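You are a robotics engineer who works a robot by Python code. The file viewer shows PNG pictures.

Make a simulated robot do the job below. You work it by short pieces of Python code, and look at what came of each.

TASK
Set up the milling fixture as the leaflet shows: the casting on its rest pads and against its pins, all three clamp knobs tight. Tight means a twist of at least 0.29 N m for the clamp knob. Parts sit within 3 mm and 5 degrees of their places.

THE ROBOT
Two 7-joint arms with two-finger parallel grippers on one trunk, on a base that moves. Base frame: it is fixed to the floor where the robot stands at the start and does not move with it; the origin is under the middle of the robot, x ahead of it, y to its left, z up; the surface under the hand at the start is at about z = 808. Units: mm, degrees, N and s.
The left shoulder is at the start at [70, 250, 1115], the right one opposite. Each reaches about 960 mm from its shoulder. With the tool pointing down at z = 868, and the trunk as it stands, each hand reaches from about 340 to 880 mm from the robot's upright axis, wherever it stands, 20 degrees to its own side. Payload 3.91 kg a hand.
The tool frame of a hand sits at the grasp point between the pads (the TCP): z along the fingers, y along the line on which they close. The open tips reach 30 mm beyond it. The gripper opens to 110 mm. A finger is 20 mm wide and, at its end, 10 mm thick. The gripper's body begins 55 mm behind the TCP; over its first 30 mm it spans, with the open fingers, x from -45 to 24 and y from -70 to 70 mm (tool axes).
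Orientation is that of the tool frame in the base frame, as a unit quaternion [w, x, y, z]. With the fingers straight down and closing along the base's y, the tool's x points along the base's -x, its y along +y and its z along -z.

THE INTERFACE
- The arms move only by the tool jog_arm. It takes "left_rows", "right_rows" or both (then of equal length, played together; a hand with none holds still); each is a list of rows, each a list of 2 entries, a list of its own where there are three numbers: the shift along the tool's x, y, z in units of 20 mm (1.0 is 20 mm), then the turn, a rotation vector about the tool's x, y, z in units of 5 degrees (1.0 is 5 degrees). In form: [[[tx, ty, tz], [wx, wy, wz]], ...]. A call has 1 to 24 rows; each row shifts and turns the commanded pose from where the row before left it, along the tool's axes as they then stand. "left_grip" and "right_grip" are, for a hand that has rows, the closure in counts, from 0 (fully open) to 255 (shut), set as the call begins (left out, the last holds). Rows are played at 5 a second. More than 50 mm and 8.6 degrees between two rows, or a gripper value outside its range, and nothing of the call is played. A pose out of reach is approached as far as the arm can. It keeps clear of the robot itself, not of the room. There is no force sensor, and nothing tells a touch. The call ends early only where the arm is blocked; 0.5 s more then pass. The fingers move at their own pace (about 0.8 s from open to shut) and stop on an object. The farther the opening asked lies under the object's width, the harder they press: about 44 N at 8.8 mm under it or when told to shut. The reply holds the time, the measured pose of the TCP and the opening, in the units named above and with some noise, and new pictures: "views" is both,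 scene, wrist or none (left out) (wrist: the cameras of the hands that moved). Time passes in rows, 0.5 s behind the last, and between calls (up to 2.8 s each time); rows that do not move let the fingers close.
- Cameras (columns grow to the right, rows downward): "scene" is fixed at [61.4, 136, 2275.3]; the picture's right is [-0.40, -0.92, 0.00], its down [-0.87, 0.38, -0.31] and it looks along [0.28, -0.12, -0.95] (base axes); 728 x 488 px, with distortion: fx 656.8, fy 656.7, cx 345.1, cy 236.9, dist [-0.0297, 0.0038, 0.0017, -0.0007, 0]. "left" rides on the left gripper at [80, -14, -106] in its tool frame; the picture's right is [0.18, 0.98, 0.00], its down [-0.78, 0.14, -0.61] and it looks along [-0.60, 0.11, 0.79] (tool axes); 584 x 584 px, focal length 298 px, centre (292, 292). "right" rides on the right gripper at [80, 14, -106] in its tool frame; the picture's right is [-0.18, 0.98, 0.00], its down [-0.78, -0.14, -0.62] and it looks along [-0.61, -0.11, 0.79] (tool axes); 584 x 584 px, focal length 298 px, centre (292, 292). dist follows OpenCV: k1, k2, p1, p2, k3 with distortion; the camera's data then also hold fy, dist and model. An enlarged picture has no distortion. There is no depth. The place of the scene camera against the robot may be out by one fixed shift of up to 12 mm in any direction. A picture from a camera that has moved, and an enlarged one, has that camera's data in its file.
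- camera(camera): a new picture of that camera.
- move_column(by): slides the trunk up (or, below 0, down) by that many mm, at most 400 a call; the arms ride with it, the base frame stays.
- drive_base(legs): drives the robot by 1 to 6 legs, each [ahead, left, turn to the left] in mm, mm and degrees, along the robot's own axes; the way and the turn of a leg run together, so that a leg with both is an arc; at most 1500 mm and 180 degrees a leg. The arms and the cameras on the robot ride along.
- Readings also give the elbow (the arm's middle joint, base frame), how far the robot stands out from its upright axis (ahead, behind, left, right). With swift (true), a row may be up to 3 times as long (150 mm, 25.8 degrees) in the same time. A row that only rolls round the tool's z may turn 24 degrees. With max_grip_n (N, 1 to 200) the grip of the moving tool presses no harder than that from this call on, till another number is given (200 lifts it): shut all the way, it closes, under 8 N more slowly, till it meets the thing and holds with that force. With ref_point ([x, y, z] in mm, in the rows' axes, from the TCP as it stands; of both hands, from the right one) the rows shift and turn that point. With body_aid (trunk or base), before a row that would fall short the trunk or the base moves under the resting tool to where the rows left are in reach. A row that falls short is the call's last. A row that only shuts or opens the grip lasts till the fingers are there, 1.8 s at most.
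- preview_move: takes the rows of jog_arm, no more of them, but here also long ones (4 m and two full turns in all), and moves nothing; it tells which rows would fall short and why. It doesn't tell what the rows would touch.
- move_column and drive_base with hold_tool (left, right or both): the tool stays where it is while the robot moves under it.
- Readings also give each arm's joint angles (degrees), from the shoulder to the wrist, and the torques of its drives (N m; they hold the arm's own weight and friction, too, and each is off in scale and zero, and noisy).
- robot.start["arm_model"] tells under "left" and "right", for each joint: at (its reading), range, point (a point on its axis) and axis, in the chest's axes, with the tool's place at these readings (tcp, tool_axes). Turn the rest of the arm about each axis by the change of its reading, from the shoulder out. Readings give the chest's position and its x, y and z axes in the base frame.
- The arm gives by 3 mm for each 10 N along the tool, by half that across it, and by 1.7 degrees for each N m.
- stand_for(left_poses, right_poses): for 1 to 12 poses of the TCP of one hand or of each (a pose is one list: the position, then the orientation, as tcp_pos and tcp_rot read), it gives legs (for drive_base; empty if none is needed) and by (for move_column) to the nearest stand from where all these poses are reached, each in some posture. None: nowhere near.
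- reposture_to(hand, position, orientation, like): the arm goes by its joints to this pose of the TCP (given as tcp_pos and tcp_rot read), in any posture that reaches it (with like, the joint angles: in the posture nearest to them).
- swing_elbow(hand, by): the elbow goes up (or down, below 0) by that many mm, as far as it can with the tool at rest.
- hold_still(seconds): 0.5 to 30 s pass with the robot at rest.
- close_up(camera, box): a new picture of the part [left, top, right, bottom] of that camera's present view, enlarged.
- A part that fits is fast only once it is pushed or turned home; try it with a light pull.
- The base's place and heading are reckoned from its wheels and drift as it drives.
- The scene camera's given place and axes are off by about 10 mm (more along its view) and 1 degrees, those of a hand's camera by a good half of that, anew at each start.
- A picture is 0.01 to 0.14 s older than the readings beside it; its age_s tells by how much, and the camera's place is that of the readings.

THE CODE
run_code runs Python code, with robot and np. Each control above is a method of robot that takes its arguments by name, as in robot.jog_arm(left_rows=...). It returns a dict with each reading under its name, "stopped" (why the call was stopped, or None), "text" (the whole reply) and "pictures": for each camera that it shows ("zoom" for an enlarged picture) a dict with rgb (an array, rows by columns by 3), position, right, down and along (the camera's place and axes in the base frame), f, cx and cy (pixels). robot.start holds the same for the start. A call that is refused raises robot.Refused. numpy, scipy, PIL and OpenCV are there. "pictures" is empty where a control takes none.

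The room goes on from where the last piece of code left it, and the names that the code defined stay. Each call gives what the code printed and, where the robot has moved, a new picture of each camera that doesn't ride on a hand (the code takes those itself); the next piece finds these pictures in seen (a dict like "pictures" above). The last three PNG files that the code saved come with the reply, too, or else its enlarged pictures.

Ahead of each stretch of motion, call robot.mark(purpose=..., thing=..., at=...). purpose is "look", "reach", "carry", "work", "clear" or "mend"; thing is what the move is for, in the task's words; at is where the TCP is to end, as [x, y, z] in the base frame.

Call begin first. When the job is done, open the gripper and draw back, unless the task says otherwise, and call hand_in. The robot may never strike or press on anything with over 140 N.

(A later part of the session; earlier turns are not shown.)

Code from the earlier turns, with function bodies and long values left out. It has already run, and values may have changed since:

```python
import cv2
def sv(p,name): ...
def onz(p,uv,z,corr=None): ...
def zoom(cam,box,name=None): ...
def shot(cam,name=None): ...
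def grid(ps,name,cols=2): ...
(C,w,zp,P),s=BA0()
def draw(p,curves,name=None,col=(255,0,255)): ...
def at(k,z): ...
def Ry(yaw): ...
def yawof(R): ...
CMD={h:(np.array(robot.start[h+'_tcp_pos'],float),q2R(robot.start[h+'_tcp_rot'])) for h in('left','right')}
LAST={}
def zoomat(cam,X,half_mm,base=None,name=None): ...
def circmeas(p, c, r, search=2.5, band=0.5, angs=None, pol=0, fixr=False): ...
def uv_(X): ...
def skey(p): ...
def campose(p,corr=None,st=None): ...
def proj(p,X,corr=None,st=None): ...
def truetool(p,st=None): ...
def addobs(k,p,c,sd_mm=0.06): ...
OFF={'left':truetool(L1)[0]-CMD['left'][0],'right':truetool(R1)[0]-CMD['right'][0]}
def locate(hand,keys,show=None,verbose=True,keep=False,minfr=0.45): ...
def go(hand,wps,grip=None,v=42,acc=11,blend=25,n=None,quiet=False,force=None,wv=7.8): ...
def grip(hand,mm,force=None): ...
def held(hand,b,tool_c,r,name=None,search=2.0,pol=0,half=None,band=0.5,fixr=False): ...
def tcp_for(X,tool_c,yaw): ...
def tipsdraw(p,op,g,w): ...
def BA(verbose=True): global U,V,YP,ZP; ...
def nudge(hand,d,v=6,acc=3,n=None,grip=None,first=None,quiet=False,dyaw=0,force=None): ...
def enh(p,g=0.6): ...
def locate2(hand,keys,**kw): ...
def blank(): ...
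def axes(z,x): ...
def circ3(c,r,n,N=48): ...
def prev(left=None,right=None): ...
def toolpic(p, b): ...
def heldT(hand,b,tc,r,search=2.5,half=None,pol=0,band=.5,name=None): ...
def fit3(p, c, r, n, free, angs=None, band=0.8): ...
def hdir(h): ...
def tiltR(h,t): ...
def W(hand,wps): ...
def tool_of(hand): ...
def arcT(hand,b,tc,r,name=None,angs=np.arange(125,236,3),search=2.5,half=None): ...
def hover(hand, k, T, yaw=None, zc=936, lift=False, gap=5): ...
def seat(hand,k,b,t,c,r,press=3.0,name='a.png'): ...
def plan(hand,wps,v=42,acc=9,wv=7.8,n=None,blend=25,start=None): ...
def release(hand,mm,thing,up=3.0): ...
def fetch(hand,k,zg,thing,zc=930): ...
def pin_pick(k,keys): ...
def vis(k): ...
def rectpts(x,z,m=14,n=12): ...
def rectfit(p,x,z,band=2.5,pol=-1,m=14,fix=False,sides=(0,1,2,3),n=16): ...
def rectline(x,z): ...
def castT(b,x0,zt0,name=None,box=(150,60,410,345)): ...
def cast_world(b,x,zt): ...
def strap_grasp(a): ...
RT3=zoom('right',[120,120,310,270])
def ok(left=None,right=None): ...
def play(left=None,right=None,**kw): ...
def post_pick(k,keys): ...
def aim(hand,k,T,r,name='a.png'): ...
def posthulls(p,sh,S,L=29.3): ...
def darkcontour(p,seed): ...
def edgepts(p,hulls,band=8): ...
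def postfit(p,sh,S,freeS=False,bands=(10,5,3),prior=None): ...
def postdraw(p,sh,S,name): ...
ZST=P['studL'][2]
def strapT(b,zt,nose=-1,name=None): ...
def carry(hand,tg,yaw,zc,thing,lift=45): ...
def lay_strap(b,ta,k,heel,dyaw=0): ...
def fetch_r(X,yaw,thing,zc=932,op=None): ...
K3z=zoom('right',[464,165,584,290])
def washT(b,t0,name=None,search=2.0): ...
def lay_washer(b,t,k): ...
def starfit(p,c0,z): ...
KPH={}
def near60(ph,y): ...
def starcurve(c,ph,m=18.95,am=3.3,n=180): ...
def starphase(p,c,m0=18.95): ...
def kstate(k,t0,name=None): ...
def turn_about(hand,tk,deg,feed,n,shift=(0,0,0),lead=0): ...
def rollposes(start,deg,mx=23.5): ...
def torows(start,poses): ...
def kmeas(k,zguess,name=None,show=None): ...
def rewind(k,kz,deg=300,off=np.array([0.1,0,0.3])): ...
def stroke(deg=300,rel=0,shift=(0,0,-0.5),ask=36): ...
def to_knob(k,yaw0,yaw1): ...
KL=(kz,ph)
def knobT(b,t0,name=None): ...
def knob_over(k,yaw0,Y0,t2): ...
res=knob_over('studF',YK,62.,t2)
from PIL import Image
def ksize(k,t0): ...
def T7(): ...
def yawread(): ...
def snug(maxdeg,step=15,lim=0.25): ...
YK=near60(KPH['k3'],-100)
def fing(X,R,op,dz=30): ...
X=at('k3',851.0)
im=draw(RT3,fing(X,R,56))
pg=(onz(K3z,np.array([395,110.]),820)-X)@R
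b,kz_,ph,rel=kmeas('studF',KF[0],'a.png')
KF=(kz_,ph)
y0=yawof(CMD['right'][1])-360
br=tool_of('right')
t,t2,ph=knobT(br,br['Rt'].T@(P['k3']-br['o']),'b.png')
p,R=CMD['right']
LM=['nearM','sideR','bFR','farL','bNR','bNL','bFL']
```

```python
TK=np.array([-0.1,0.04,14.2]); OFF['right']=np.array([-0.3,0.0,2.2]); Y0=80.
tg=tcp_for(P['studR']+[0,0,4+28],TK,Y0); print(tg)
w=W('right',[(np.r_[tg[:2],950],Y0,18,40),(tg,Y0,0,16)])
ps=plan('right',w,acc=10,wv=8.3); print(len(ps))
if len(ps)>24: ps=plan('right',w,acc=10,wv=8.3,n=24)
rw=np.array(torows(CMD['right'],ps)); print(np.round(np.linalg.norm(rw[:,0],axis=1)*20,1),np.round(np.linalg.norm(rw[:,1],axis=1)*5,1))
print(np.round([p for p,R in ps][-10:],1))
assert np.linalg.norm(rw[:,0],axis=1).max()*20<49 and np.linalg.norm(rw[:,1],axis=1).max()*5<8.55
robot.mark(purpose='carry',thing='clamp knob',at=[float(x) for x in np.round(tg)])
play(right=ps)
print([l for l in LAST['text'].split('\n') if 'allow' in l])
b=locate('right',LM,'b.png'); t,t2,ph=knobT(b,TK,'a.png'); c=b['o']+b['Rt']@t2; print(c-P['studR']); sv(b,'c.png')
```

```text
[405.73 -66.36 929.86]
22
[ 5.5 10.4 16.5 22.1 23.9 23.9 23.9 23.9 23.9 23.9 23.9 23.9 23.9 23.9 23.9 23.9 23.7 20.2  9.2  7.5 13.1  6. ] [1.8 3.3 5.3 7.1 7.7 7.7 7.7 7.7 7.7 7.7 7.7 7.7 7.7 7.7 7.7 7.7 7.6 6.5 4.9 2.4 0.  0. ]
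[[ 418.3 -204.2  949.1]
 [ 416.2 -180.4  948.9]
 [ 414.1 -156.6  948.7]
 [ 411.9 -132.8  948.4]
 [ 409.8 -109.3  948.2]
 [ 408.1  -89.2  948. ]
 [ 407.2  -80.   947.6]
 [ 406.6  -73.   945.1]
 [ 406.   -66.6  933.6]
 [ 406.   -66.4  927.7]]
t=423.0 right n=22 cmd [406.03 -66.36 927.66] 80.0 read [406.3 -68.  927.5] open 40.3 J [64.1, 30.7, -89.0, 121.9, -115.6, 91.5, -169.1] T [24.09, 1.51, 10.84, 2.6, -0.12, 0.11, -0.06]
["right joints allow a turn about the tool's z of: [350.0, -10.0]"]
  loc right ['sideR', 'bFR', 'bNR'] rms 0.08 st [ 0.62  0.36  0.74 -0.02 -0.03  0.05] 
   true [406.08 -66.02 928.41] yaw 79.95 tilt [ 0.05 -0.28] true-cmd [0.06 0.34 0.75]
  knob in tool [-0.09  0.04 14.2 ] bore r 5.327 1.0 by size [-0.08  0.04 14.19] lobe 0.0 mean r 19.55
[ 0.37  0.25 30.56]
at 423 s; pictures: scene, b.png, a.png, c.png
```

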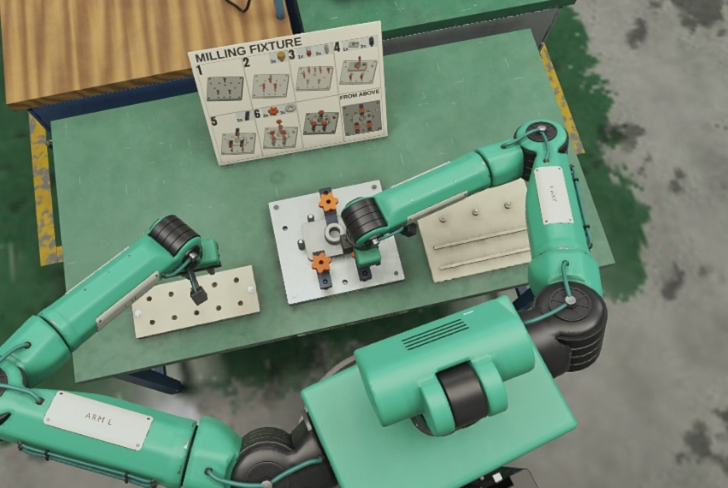

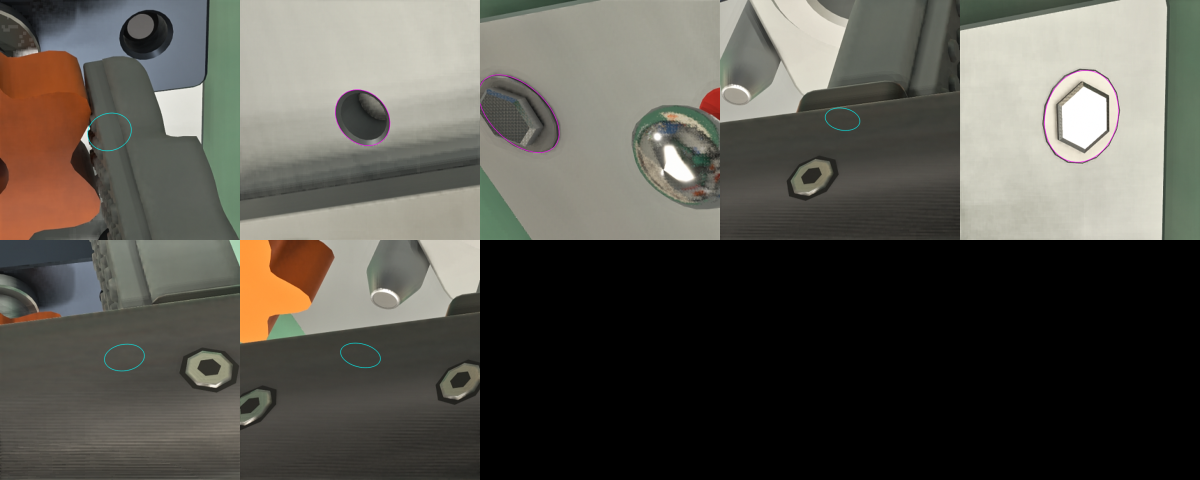

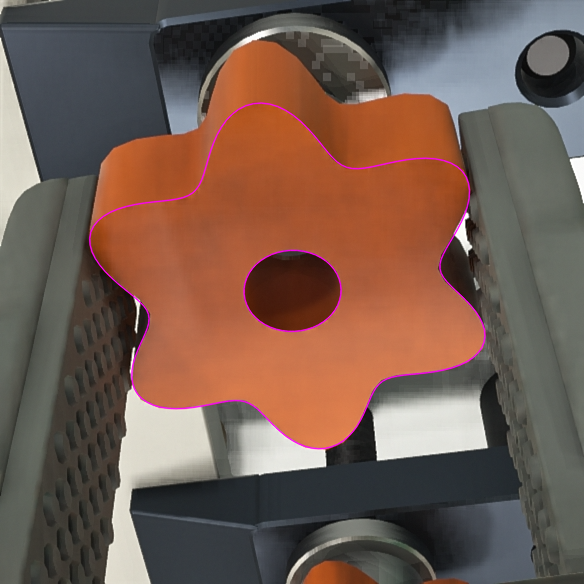

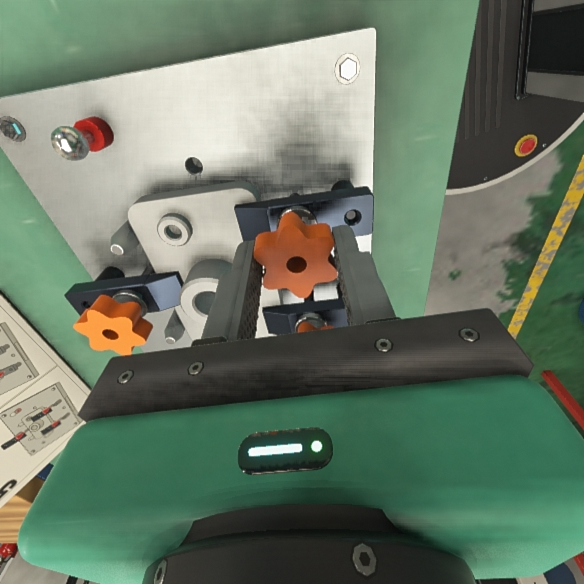

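```python
za=zoomat('right',np.r_[P['studF'][:2],880],28,b); zb=zoomat('right',np.r_[P['studL'][:2],880],28,b)
grid([enh(za,0.8),enh(zb,0.8)],'c.png',2)
TK3=t2.copy()
tg=CMD['right'][0]+OFF['right']+np.array([-0.35,-0.25,-8.3])
robot.mark(purpose='carry',thing='clamp knob',at=[float(x) for x in np.round(tg)])
r=nudge('right',[-0.35,-0.25,-8.3],first=[-0.35,-0.25,-2],v=3,acc=2)
b,t,c=kstate('studR',TK3,'a.png')
```

```text
t=424.0 right n=4 cmd [405.68 -66.61 919.36] 80.0 read [406.1 -66.7 923. ] open 40.3 J [63.7, 30.7, -89.4, 121.5, -116.1, 91.0, -169.4] T [20.86, 0.62, 8.67, 1.4, 0.22, -0.08, -0.1]
  knob in tool [-0.03  0.02 14.19] bore r 5.327 1.0 by size [-0.03  0.02 14.19] lobe 0.0 mean r 19.55
  t 424.0 knob top over stud [-0.01  0.08 25.24] true-cmd [0.03 0.46 3.73] yaw err -0.1 T7 -0.1 open 40.3
at 424 s; pictures: scene, c.png, a.png
```

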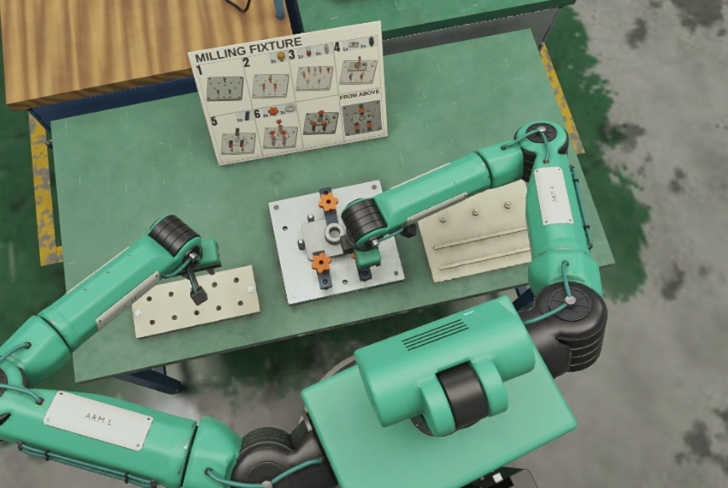

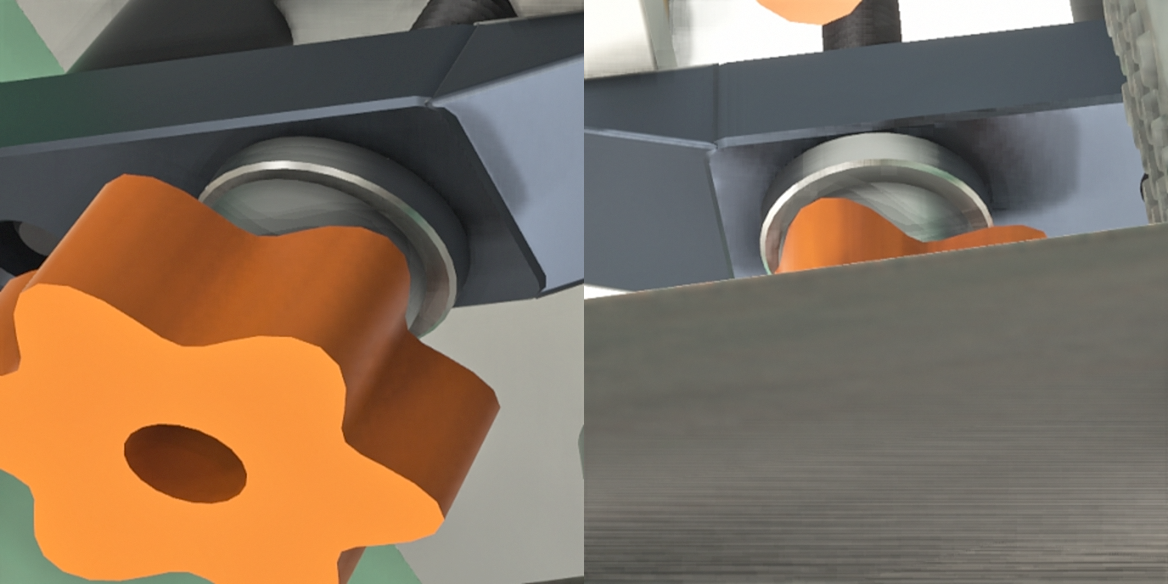

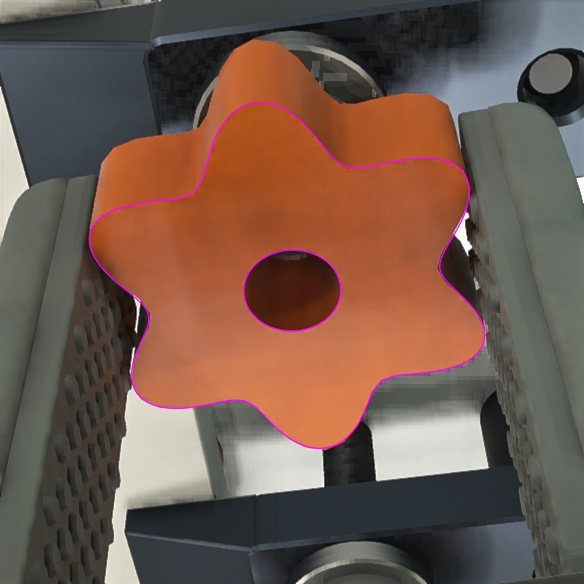

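```python
robot.mark(purpose='work',thing='clamp knob',at=[float(x) for x in np.round(CMD['right'][0])])
r=play(right=turn_about('right',t,180,0.6,22,shift=[0,0,0.6],lead=1))
r=play(right=turn_about('right',t,120,0.5,15))
b,t,c=kstate('studR',t)
tz=b['o'][2]-CMD['right'][0][2]; z0=LAST['right_tcp_pos'][2]
r=nudge('right',[0,0,float(np.clip(tz-0.7+1.8,3.2,5))],v=4,acc=4)
b,t,c=kstate('studR',t); print('rise',LAST['right_tcp_pos'][2]-z0)
b,kz,ph,rel=kmeas('studR',c[2],'a.png',show='b.png')
```

```text
t=429.0 right n=23 cmd [405.65 -66.54 919.36] -100.0 read [407.  -67.2 921.4] open 40.2 J [50.8, 29.4, -75.8, 121.7, -122.7, 101.1, 4.6] T [22.18, 1.26, 10.49, 2.95, 0.25, 0.2, -0.01]
t=432.4 right n=15 cmd [405.7  -66.58 918.86] 140.0 read [407.1 -67.3 920.9] open 40.2 J [51.2, 29.4, -76.4, 121.5, -122.6, 100.9, 124.8] T [22.7, 0.81, 9.84, 4.13, 0.18, 0.04, -0.03]
  knob in tool [-0.04  0.01 14.19] bore r 5.333 1.0 by size [ 0.04  0.03 14.06] lobe 0.0 mean r 19.45
  t 432.4 knob top over stud [-0.16  0.1  24.27] true-cmd [-0.15  0.47  3.27] yaw err 0.09 T7 -0.03 open 40.2
t=432.9 right n=2 cmd [405.7  -66.58 923.22] 140.0 read [407.1 -67.3 920.9] open 40.2 J [51.2, 29.4, -76.3, 121.6, -122.6, 101.0, 124.9] T [27.33, 0.81, 15.0, 5.66, 0.15, 0.47, 0.09]
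  knob in tool [-0.05  0.02 14.19] bore r 5.334 1.0 by size [ 0.06  0.03 14.04] lobe 0.0 mean r 19.45
  t 432.9 knob top over stud [-0.12  0.1  24.32] true-cmd [-0.1   0.47 -1.05] yaw err -0.0 T7 0.09 open 40.2
rise 0.0
  t=432.9 top over stud 24.34 miss 0.06 r 5.315 m 19.40 lobe 20.0 rel -0.0 | tcp-axis [-0.13  0.09] tool z 14.0 true-cmd [-0.13  0.42 -1.23] yawerr 0.01 j7 124.9 T7 0.09 open 40.2
at 433 s; pictures: scene, b.png, a.png
```

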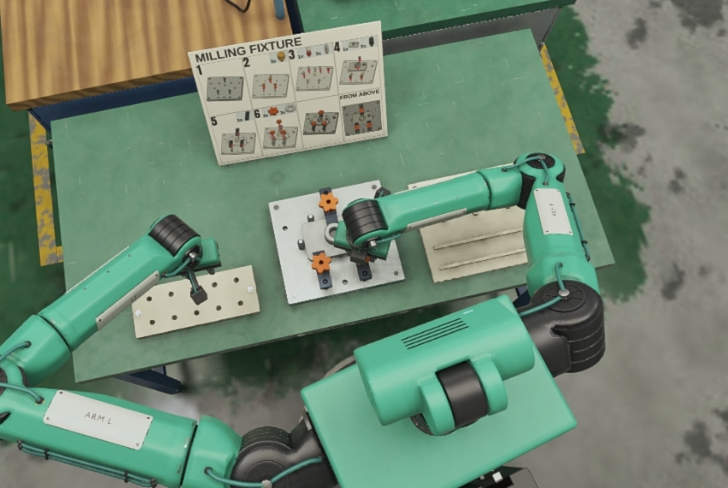

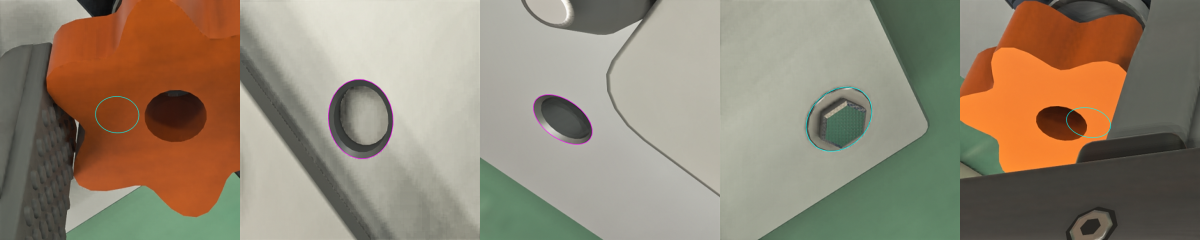

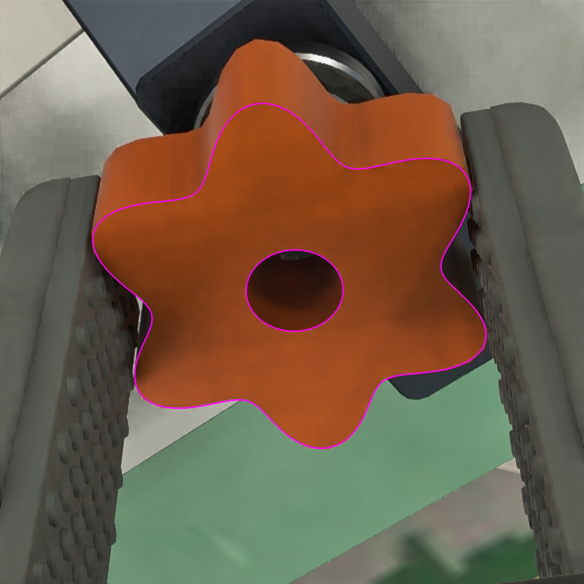

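```python
robot.mark(purpose='work',thing='clamp knob',at=[float(x) for x in np.round(CMD['right'][0])])
kz=ZST+24.3
for i in range(3):
    rewind('studR',kz-0.5,off=np.array([0.0,0.3,0.8]))
    b,kz_,ph,rel=kmeas('studR',kz)
    assert abs(rel)<4 and abs(kz_-kz)<1.5 and np.linalg.norm(b['o'][:2]-P['studR'][:2])<2.5
    stroke(300,0,shift=(0,0,-0.3)); kz-=1.25
    b,kz_,ph,rel=kmeas('studR',kz,'a.png')
    assert abs(rel)<3 and abs(T7())<0.25 and abs(kz_-kz)<1.2
```

```text
t=437.0 top over stud 24.30 miss 0.08 r 5.316 m 19.50 lobe 20.0 rel -0.1 | tcp-axis [-0.08  0.75] tool z 14.63 true-cmd [-0.08  1.05  2.93] yawerr 0.11 j7 -161.3 T7 -0.01 open 53.2
  t=441.5 top over stud 23.29 miss 0.06 r 5.316 m 19.40 lobe 20.0 rel 0.0 | tcp-axis [-0.18  0.11] tool z 15.11 true-cmd [-0.18  0.41  2.7 ] yawerr -0.03 j7 125.1 T7 -0.03 open 40.1
  t=446.4 top over stud 23.23 miss 0.01 r 5.306 m 19.40 lobe 20.0 rel -0.0 | tcp-axis [-0.53  0.15] tool z 14.86 true-cmd [-0.53  0.45  3.35] yawerr 0.04 j7 -161.1 T7 -0.15 open 53.2
  t=450.2 top over stud 22.11 miss 0.01 r 5.317 m 19.40 lobe 20.0 rel 0.1 | tcp-axis [ 0.18 -0.04] tool z 14.59 true-cmd [0.18 0.26 2.25] yawerr -0.06 j7 125.1 T7 -0.07 open 40.2
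  t=454.2 top over stud 22.04 miss 0.00 r 5.304 m 19.40 lobe 19.5 rel -0.6 | tcp-axis [-0.18  0.89] tool z 14.54 true-cmd [-0.18  1.19  3.08] yawerr 0.14 j7 -161.4 T7 -0.01 open 52.9
  t=458.0 top over stud 20.80 miss 0.00 r 5.312 m 19.40 lobe 19.5 rel -0.4 | tcp-axis [-0.41  0.42] tool z 15.04 true-cmd [-0.41  0.72  2.64] yawerr -0.09 j7 125.1 T7 0.01 open 40.5
at 458 s; pictures: scene, a.png
```

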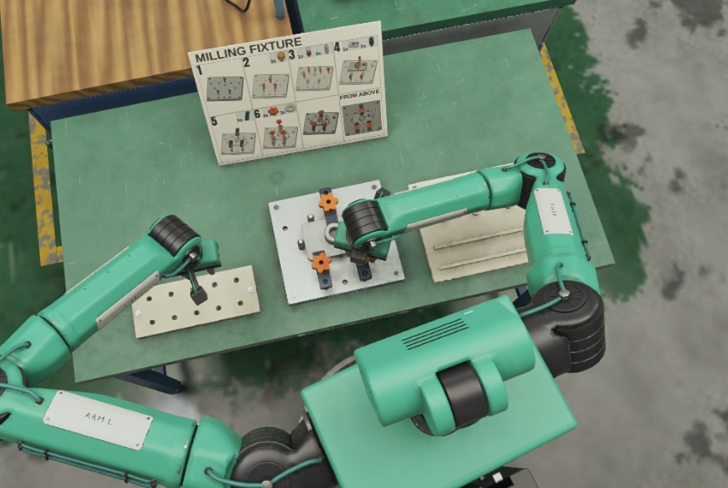

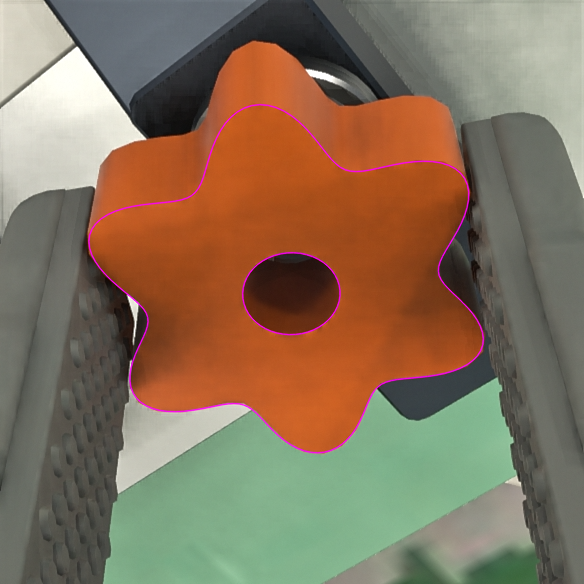

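```python
kz=ZST+20.7
rewind('studR',kz-1.0,off=np.array([0.0,0.4,0.8]))
b,kz_,ph,rel=kmeas('studR',kz)
stroke(255,0,shift=(0,0,-0.3))
d=snug(75)
b,kz_,ph,rel=kmeas('studR',kz-1.2,'a.png'); print([l for l in LAST['text'].split('\n') if 'allow' in l])
```

```text
t=462.1 top over stud 20.44 miss 0.00 r 5.313 m 19.50 lobe 19.5 rel -0.7 | tcp-axis [-0.11  0.41] tool z 14.44 true-cmd [-0.11  0.81  2.98] yawerr 0.16 j7 -161.4 T7 -0.02 open 52.6
   turned 0 T7 0.24 yawerr 0.16 open 40.2 j7 82.9
   turned 15 T7 0.34 yawerr 0.48 open 40.2 j7 96.5
  t=466.6 top over stud 20.63 miss 0.19 r 5.325 m 19.50 lobe -9.0 rel 0.4 | tcp-axis [-0.11  0.26] tool z 14.87 true-cmd [-0.11  0.66  3.91] yawerr 0.56 j7 96.5 T7 0.34 open 40.2
["right joints allow a turn about the tool's z of: [90.0, -280.0]"]
at 467 s; pictures: scene, a.png
```

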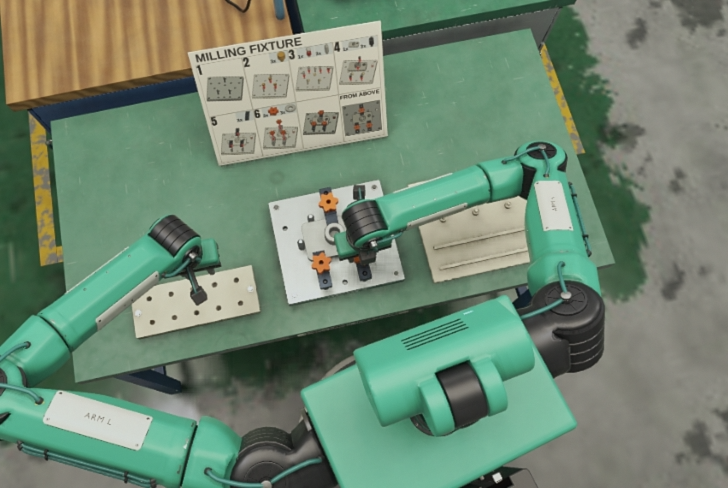

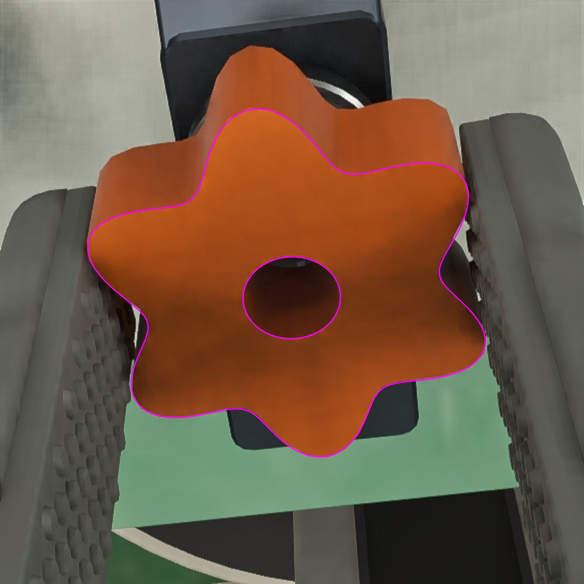

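```python
play(right=rollposes(CMD['right'],22),quiet=True)
b,kz_,ph,rel=kmeas('studR',kz-1.2,'a.png',show='b.png'); t2=ksize('studR',[0,0,14.8]); print(yawread(),LAST['right_joint torques'])
```

```text
t=467.3 top over stud 19.52 miss 0.03 r 5.326 m 19.50 lobe -24.5 rel 6.3 | tcp-axis [-0.23  0.16] tool z 15.03 true-cmd [-0.23  0.56  2.95] yawerr 1.20 j7 116.6 T7 0.56 open 41.6
  knob in tool [ 0.42  0.03 14.8 ] bore r 5.32 1.0 by size [ 0.3   0.01 14.98] lobe 6.5 mean r 19.45
   by size top [ 0.01 -0.04 19.55] read z - t2z 19.67
1.1480592559638296 [23.37, 1.28, 11.03, 2.71, -0.23, 0.33, 0.56]
at 467 s; pictures: scene, b.png, a.png
```

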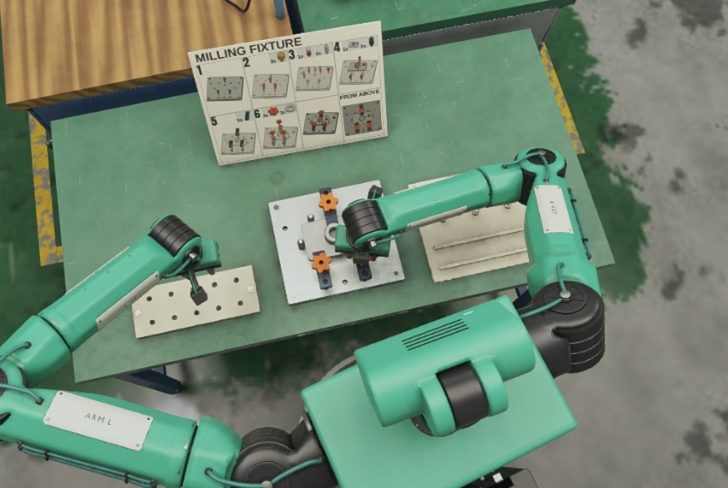

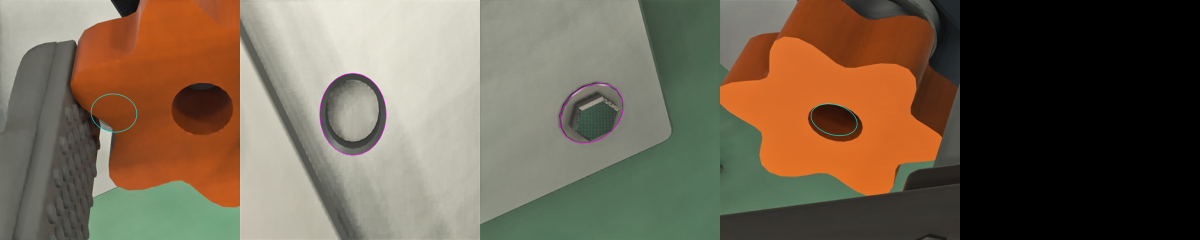

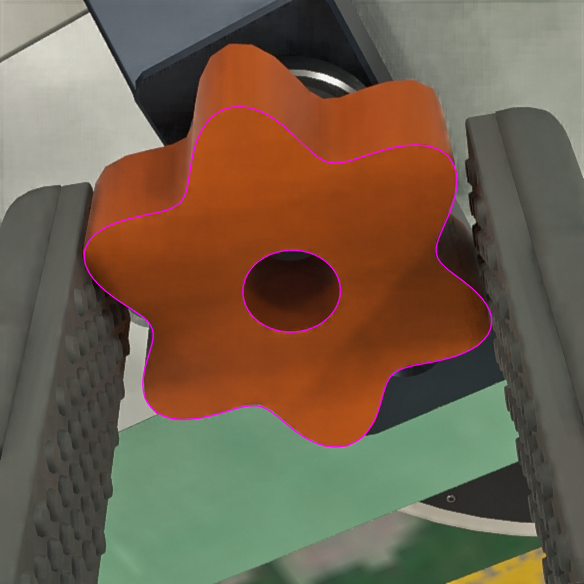

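```python
KR=(kz_,ph)
release('right',58,'clamp knob',up=0)
p=CMD['right'][0]+OFF['right']; y=yawof(CMD['right'][1])
tg=np.array([445,-90,1005.])
robot.mark(purpose='clear',thing='clamp knob',at=[float(x) for x in tg])
go('right',[(np.r_[p[:2],955],None,15,20),(tg,y,0,25)])
b=locate('right',LM,'b.png')
Image.fromarray(b['rgb']).resize((1168,1168),Image.LANCZOS).save('r.png')
z=zoom('right',[110,0,470,300],'z.png')
```

```text
t=467.8 right n=1 cmd [405.71 -66.65 915.26] 148.0 read [405.4 -66.7 918.3] open 57.2 J [53.0, 29.8, -78.7, 121.0, -121.6, 98.8, 117.4] T [21.9, 1.55, 10.51, 3.06, -0.12, 0.25, 0.0]
t=469.7 right n=7 cmd [ 445.3  -90.  1002.8] 148.0 read [ 444.9  -88.7 1006.5] open 57.2 J [67.0, 33.0, -77.5, 121.5, -106.8, 99.5, 116.9] T [25.73, 2.07, 11.34, 1.42, -0.14, -0.02, 0.01]
  loc right ['nearM', 'sideR', 'farL', 'bFL'] rms 0.18 st [ 0.06  0.29  1.49  0.   -0.   -0.04] 
   true [ 444.76  -88.2  1005.63] yaw 148.12 tilt [-0.12 -0.1 ] true-cmd [-0.54  1.8   2.83]
at 470 s; pictures: scene, b.png, r.png, z.png
```

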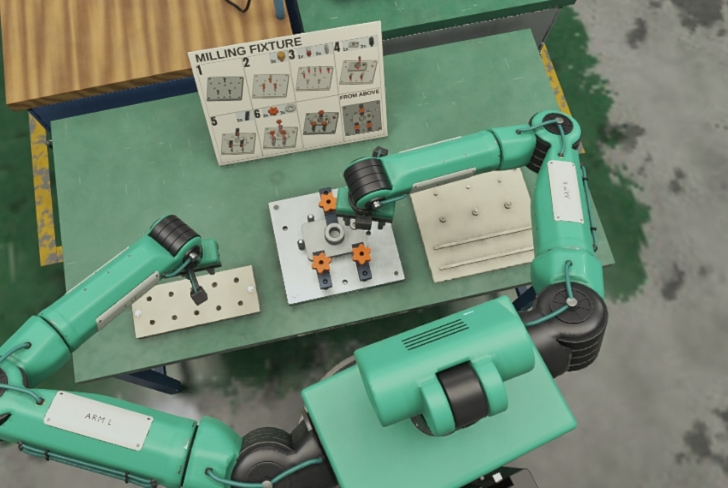

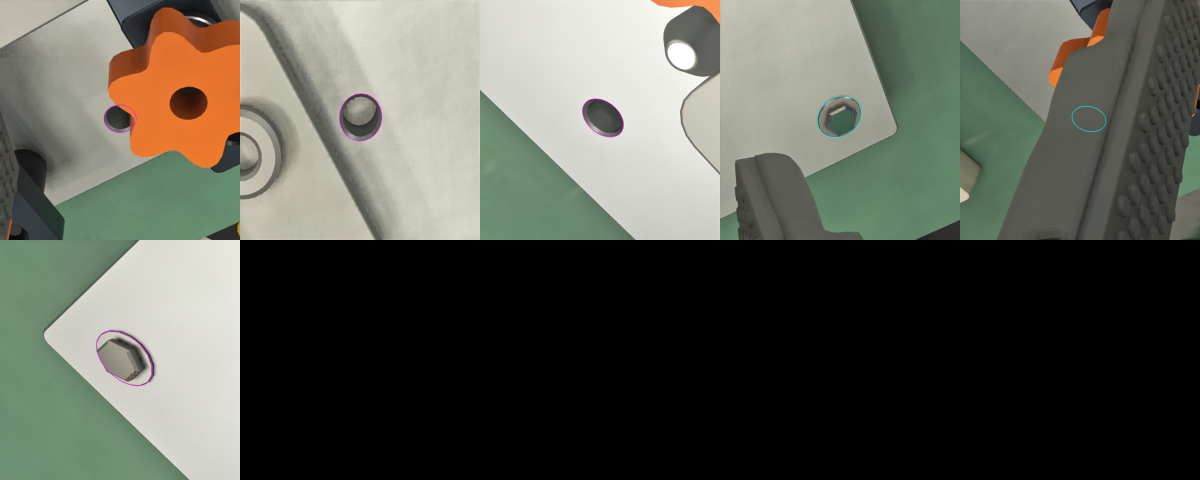

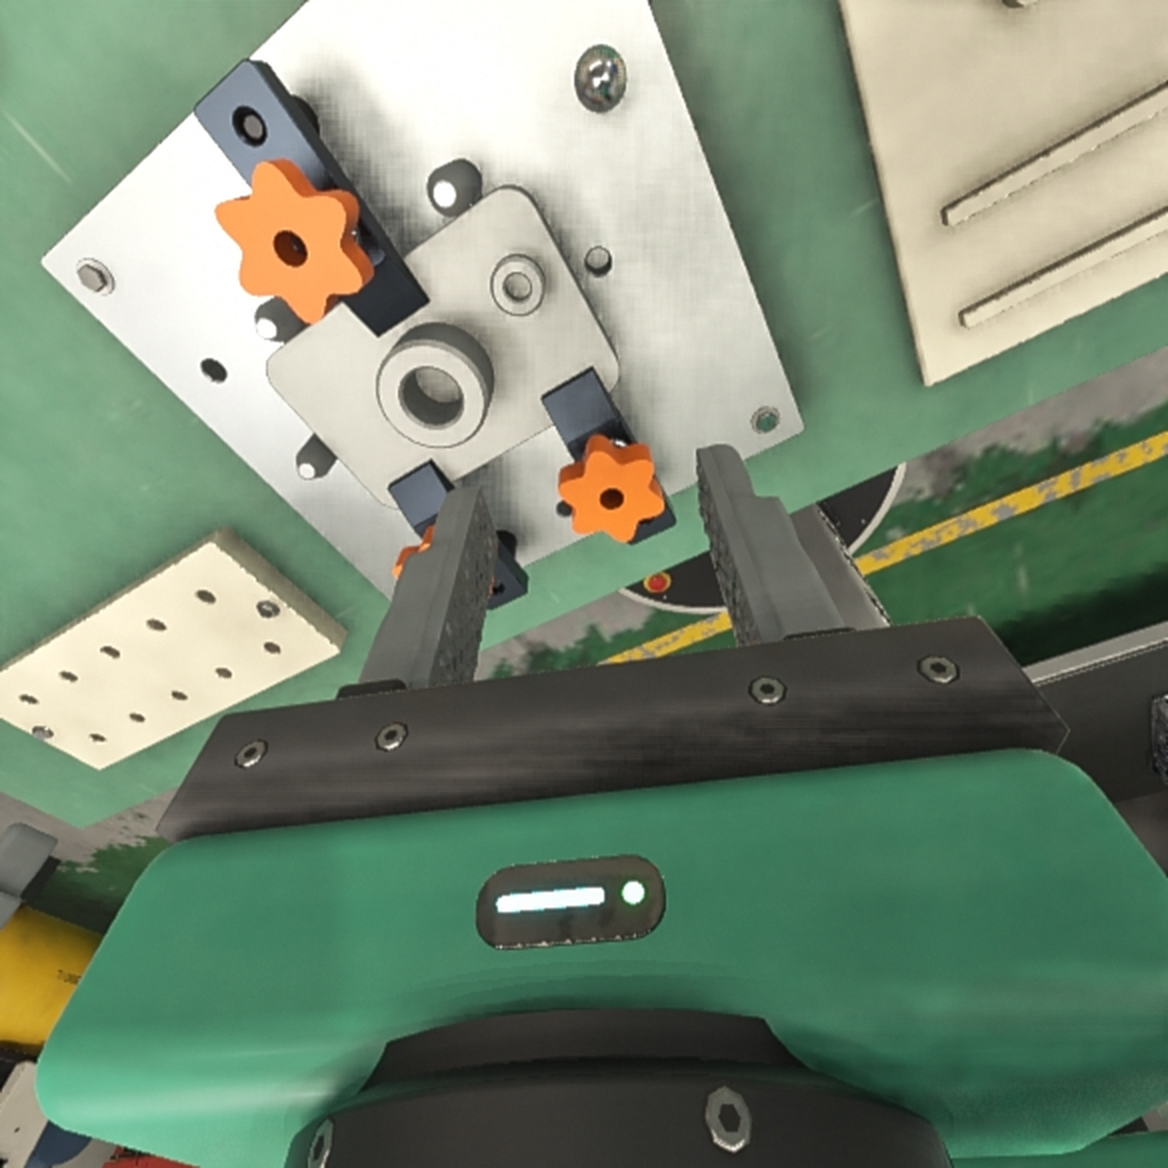

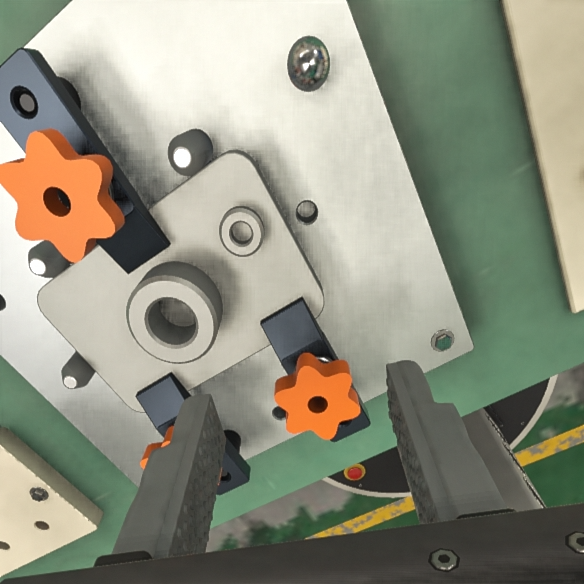

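```python
ims=[enh(zoomat('right',np.r_[P[k][:2],855],20,b),0.8) for k in ['pinR','pinL','sideL']]
grid([cv2.resize(i,(400,400),interpolation=cv2.INTER_AREA) for i in ims],'a.png',3)
z=zoomat('right',np.r_[P['cb'][:2],883.5],30,b); cc,r_,sd,fr=circmeas(z,np.r_[P['cb'][:2],883.5],20.95,search=3); print('boss',cc,uv_(cc),r_,fr)
for k,K in (('studF',KF),('studR',KR)):
    X=np.r_[P[k][:2],ZST+19.4]; z=zoomat('right',X,32,b); c,r_,sd,fr=circmeas(z,X,5.3,search=3,band=.4); print(k,c-X,r_,starphase(z,c,19.4),K[1])
z1=zoom('scene',[320,80,400,145],'b.png'); z2=zoom('scene',[245,170,425,310],'c.png')
```

```text
boss [481.57 -35.86 883.5 ] [ -0.81 102.66 883.5 ] 20.874684330056894 1.0
studF [-0.23  0.08  0.  ] 5.30837422084186 (np.float64(20.0), np.float64(19.4)) 20.0
studR [ 0.08 -0.12  0.  ] 5.3171249492706805 (np.float64(-24.0), np.float64(19.5)) -24.5
at 470 s; pictures: a.png, b.png, c.png
```

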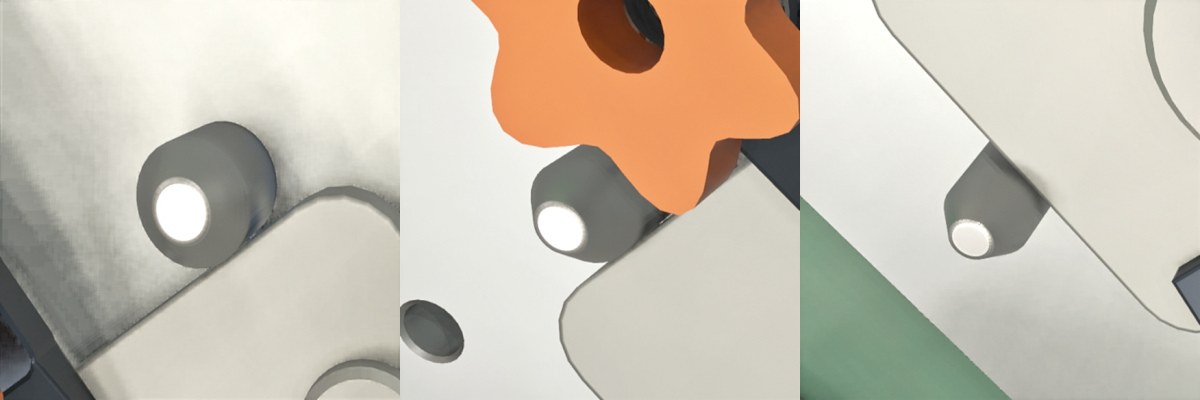

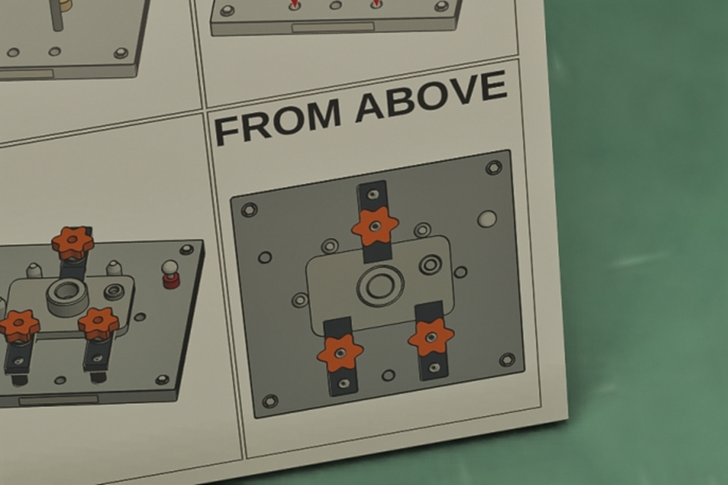

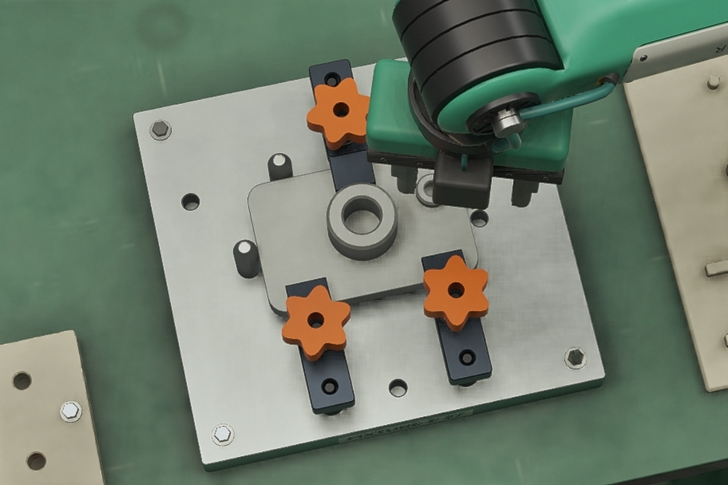

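```python
tg=np.array([440,-290,1020.])
robot.mark(purpose='clear',thing='milling fixture',at=[float(x) for x in tg])
go('right',[(tg,yawof(CMD['right'][1]),0,35)])
z2=zoom('scene',[245,170,425,310],'c.png')
b=locate('right',LM,None)
X=np.r_[P['studL'][:2],ZST+19.4]; print(proj(b,X))
z=zoomat('right',X,34,b); c,r_,sd,fr=circmeas(z,X,5.3,search=3,band=.4); print(c-X,r_,starphase(z,c,19.4),KL)
sv(z,'a.png'); sv(b,'b.png'); print(LAST['left_opening'],LAST['right_opening'])
```

```text
t=472.4 right n=9 cmd [ 440.3 -290.  1017.8] 148.0 read [ 439.9 -290.3 1020.9] open 57.2 J [64.4, 64.9, -71.6, 128.1, -101.5, 92.7, 93.2] T [18.29, 4.39, 10.81, 1.47, -0.12, 0.12, -0.01]
  loc right ['sideR', 'bFR', 'bNR'] rms 0.15 st [-0.33  1.06  0.34 -0.03  0.03  0.03] 
   true [ 439.25 -288.14 1021.61] yaw 148.11 tilt [-0.14 -0.17] true-cmd [-1.05  1.86  3.81]
[116.92 366.23]
[ 2.82 -1.68  0.  ] 5.15614142008306 (np.float64(-27.5), np.float64(19.299999999999997)) (np.float64(903.0155926095695), np.float64(27.5))
35.5 57.2
at 472 s; pictures: scene, c.png, a.png, b.png
```

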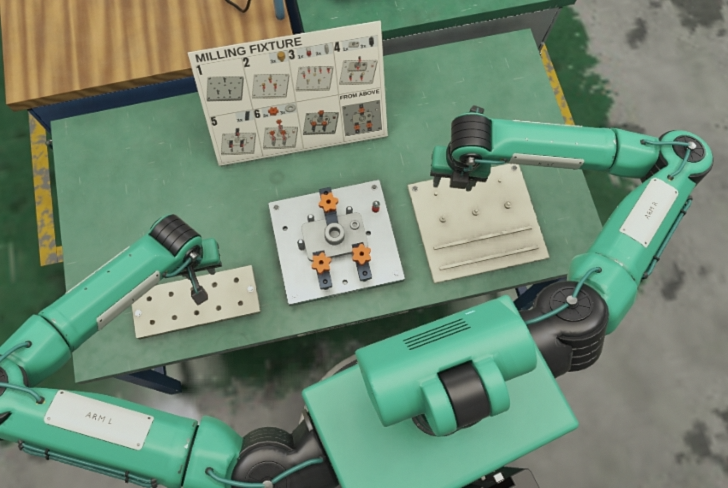

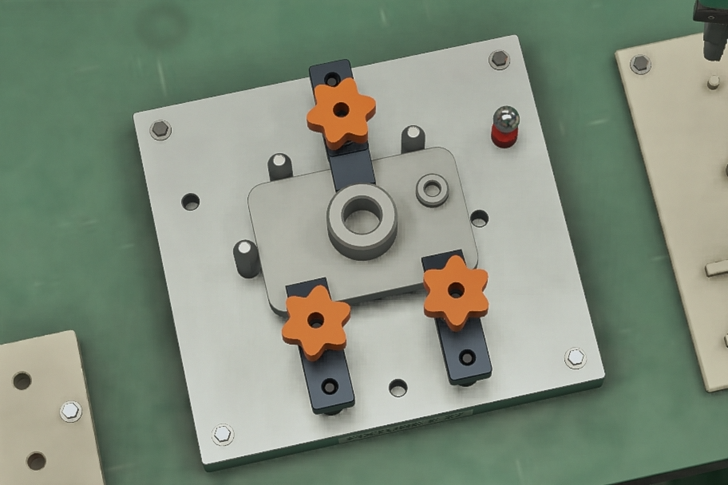

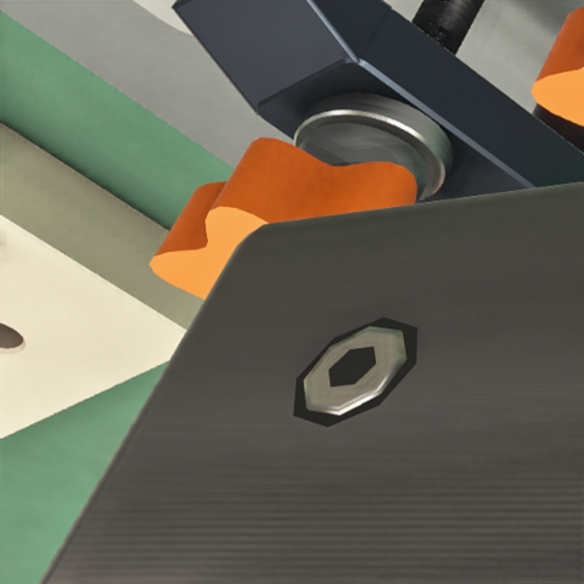

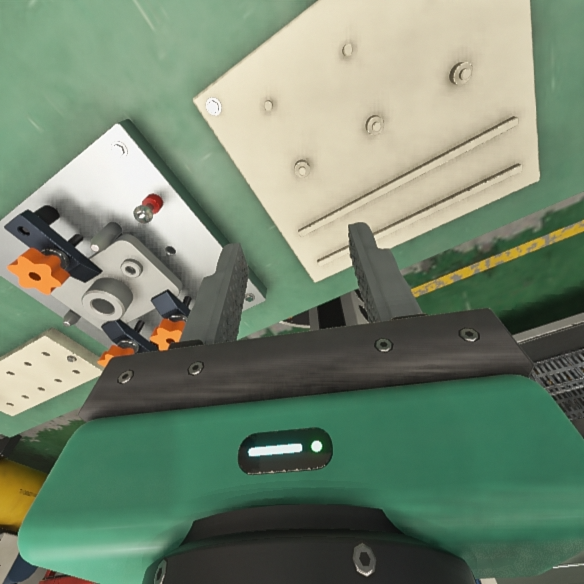

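```python
S=shot('scene'); ims=[]
for k,K in (('studL',KL),('studF',KF),('studR',KR)):
    X=np.r_[P[k][:2],ZST+19.4]; z=zoomat('scene',X,34,S)
    im=np.asarray(z['rgb']).astype(int); m=((im[...,0]-im[...,2])>110)&(im[...,0]>170)
    n,lab,st,cen=cv2.connectedComponentsWithStats(m.astype(np.uint8)); u0=proj(z,X); j=1+np.argmin([np.linalg.norm(c_-u0)+(1e4 if s_[4]<500 else 0) for c_,s_ in zip(cen[1:],st[1:])])
    c0=onz(z,cen[j]+.5,X[2]); c,r_,sd,fr=circmeas(z,c0,5.33,search=3,band=.8); ph,mm=starphase(z,c,19.4); print(k,'now',ph,'when tightened',K[1],mm)
    d=draw(z,[starcurve(c,ph,mm)]); u=proj(z,c).astype(int); ims.append(cv2.resize(d[max(u[1]-110,0):u[1]+110,max(u[0]-110,0):u[0]+110],(400,400)))
grid(ims,'a.png',3)
```

```text
studL now 28.0 when tightened 27.5 19.5
studF now 20.0 when tightened 20.0 19.5
studR now -24.0 when tightened -24.5 19.5
at 472 s; pictures: a.png
```

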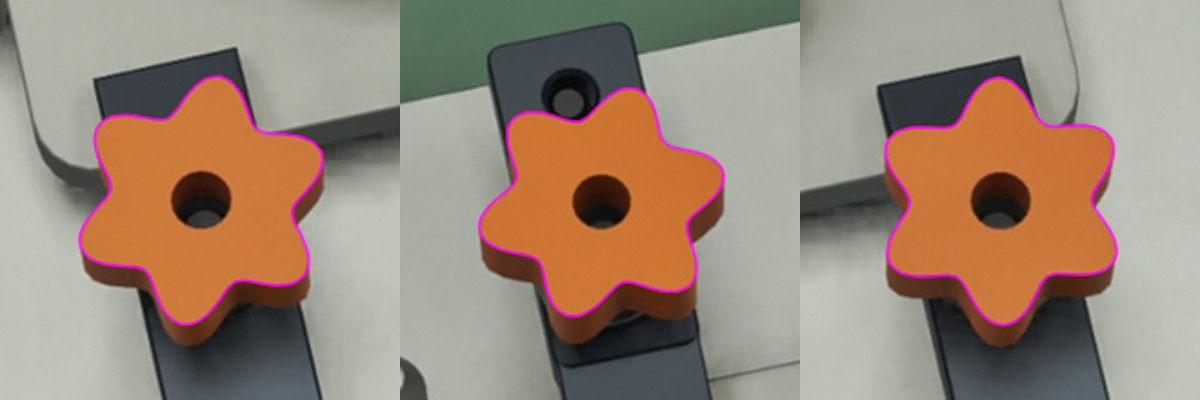

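Request:
hand_in()

```text
Handed in.
```

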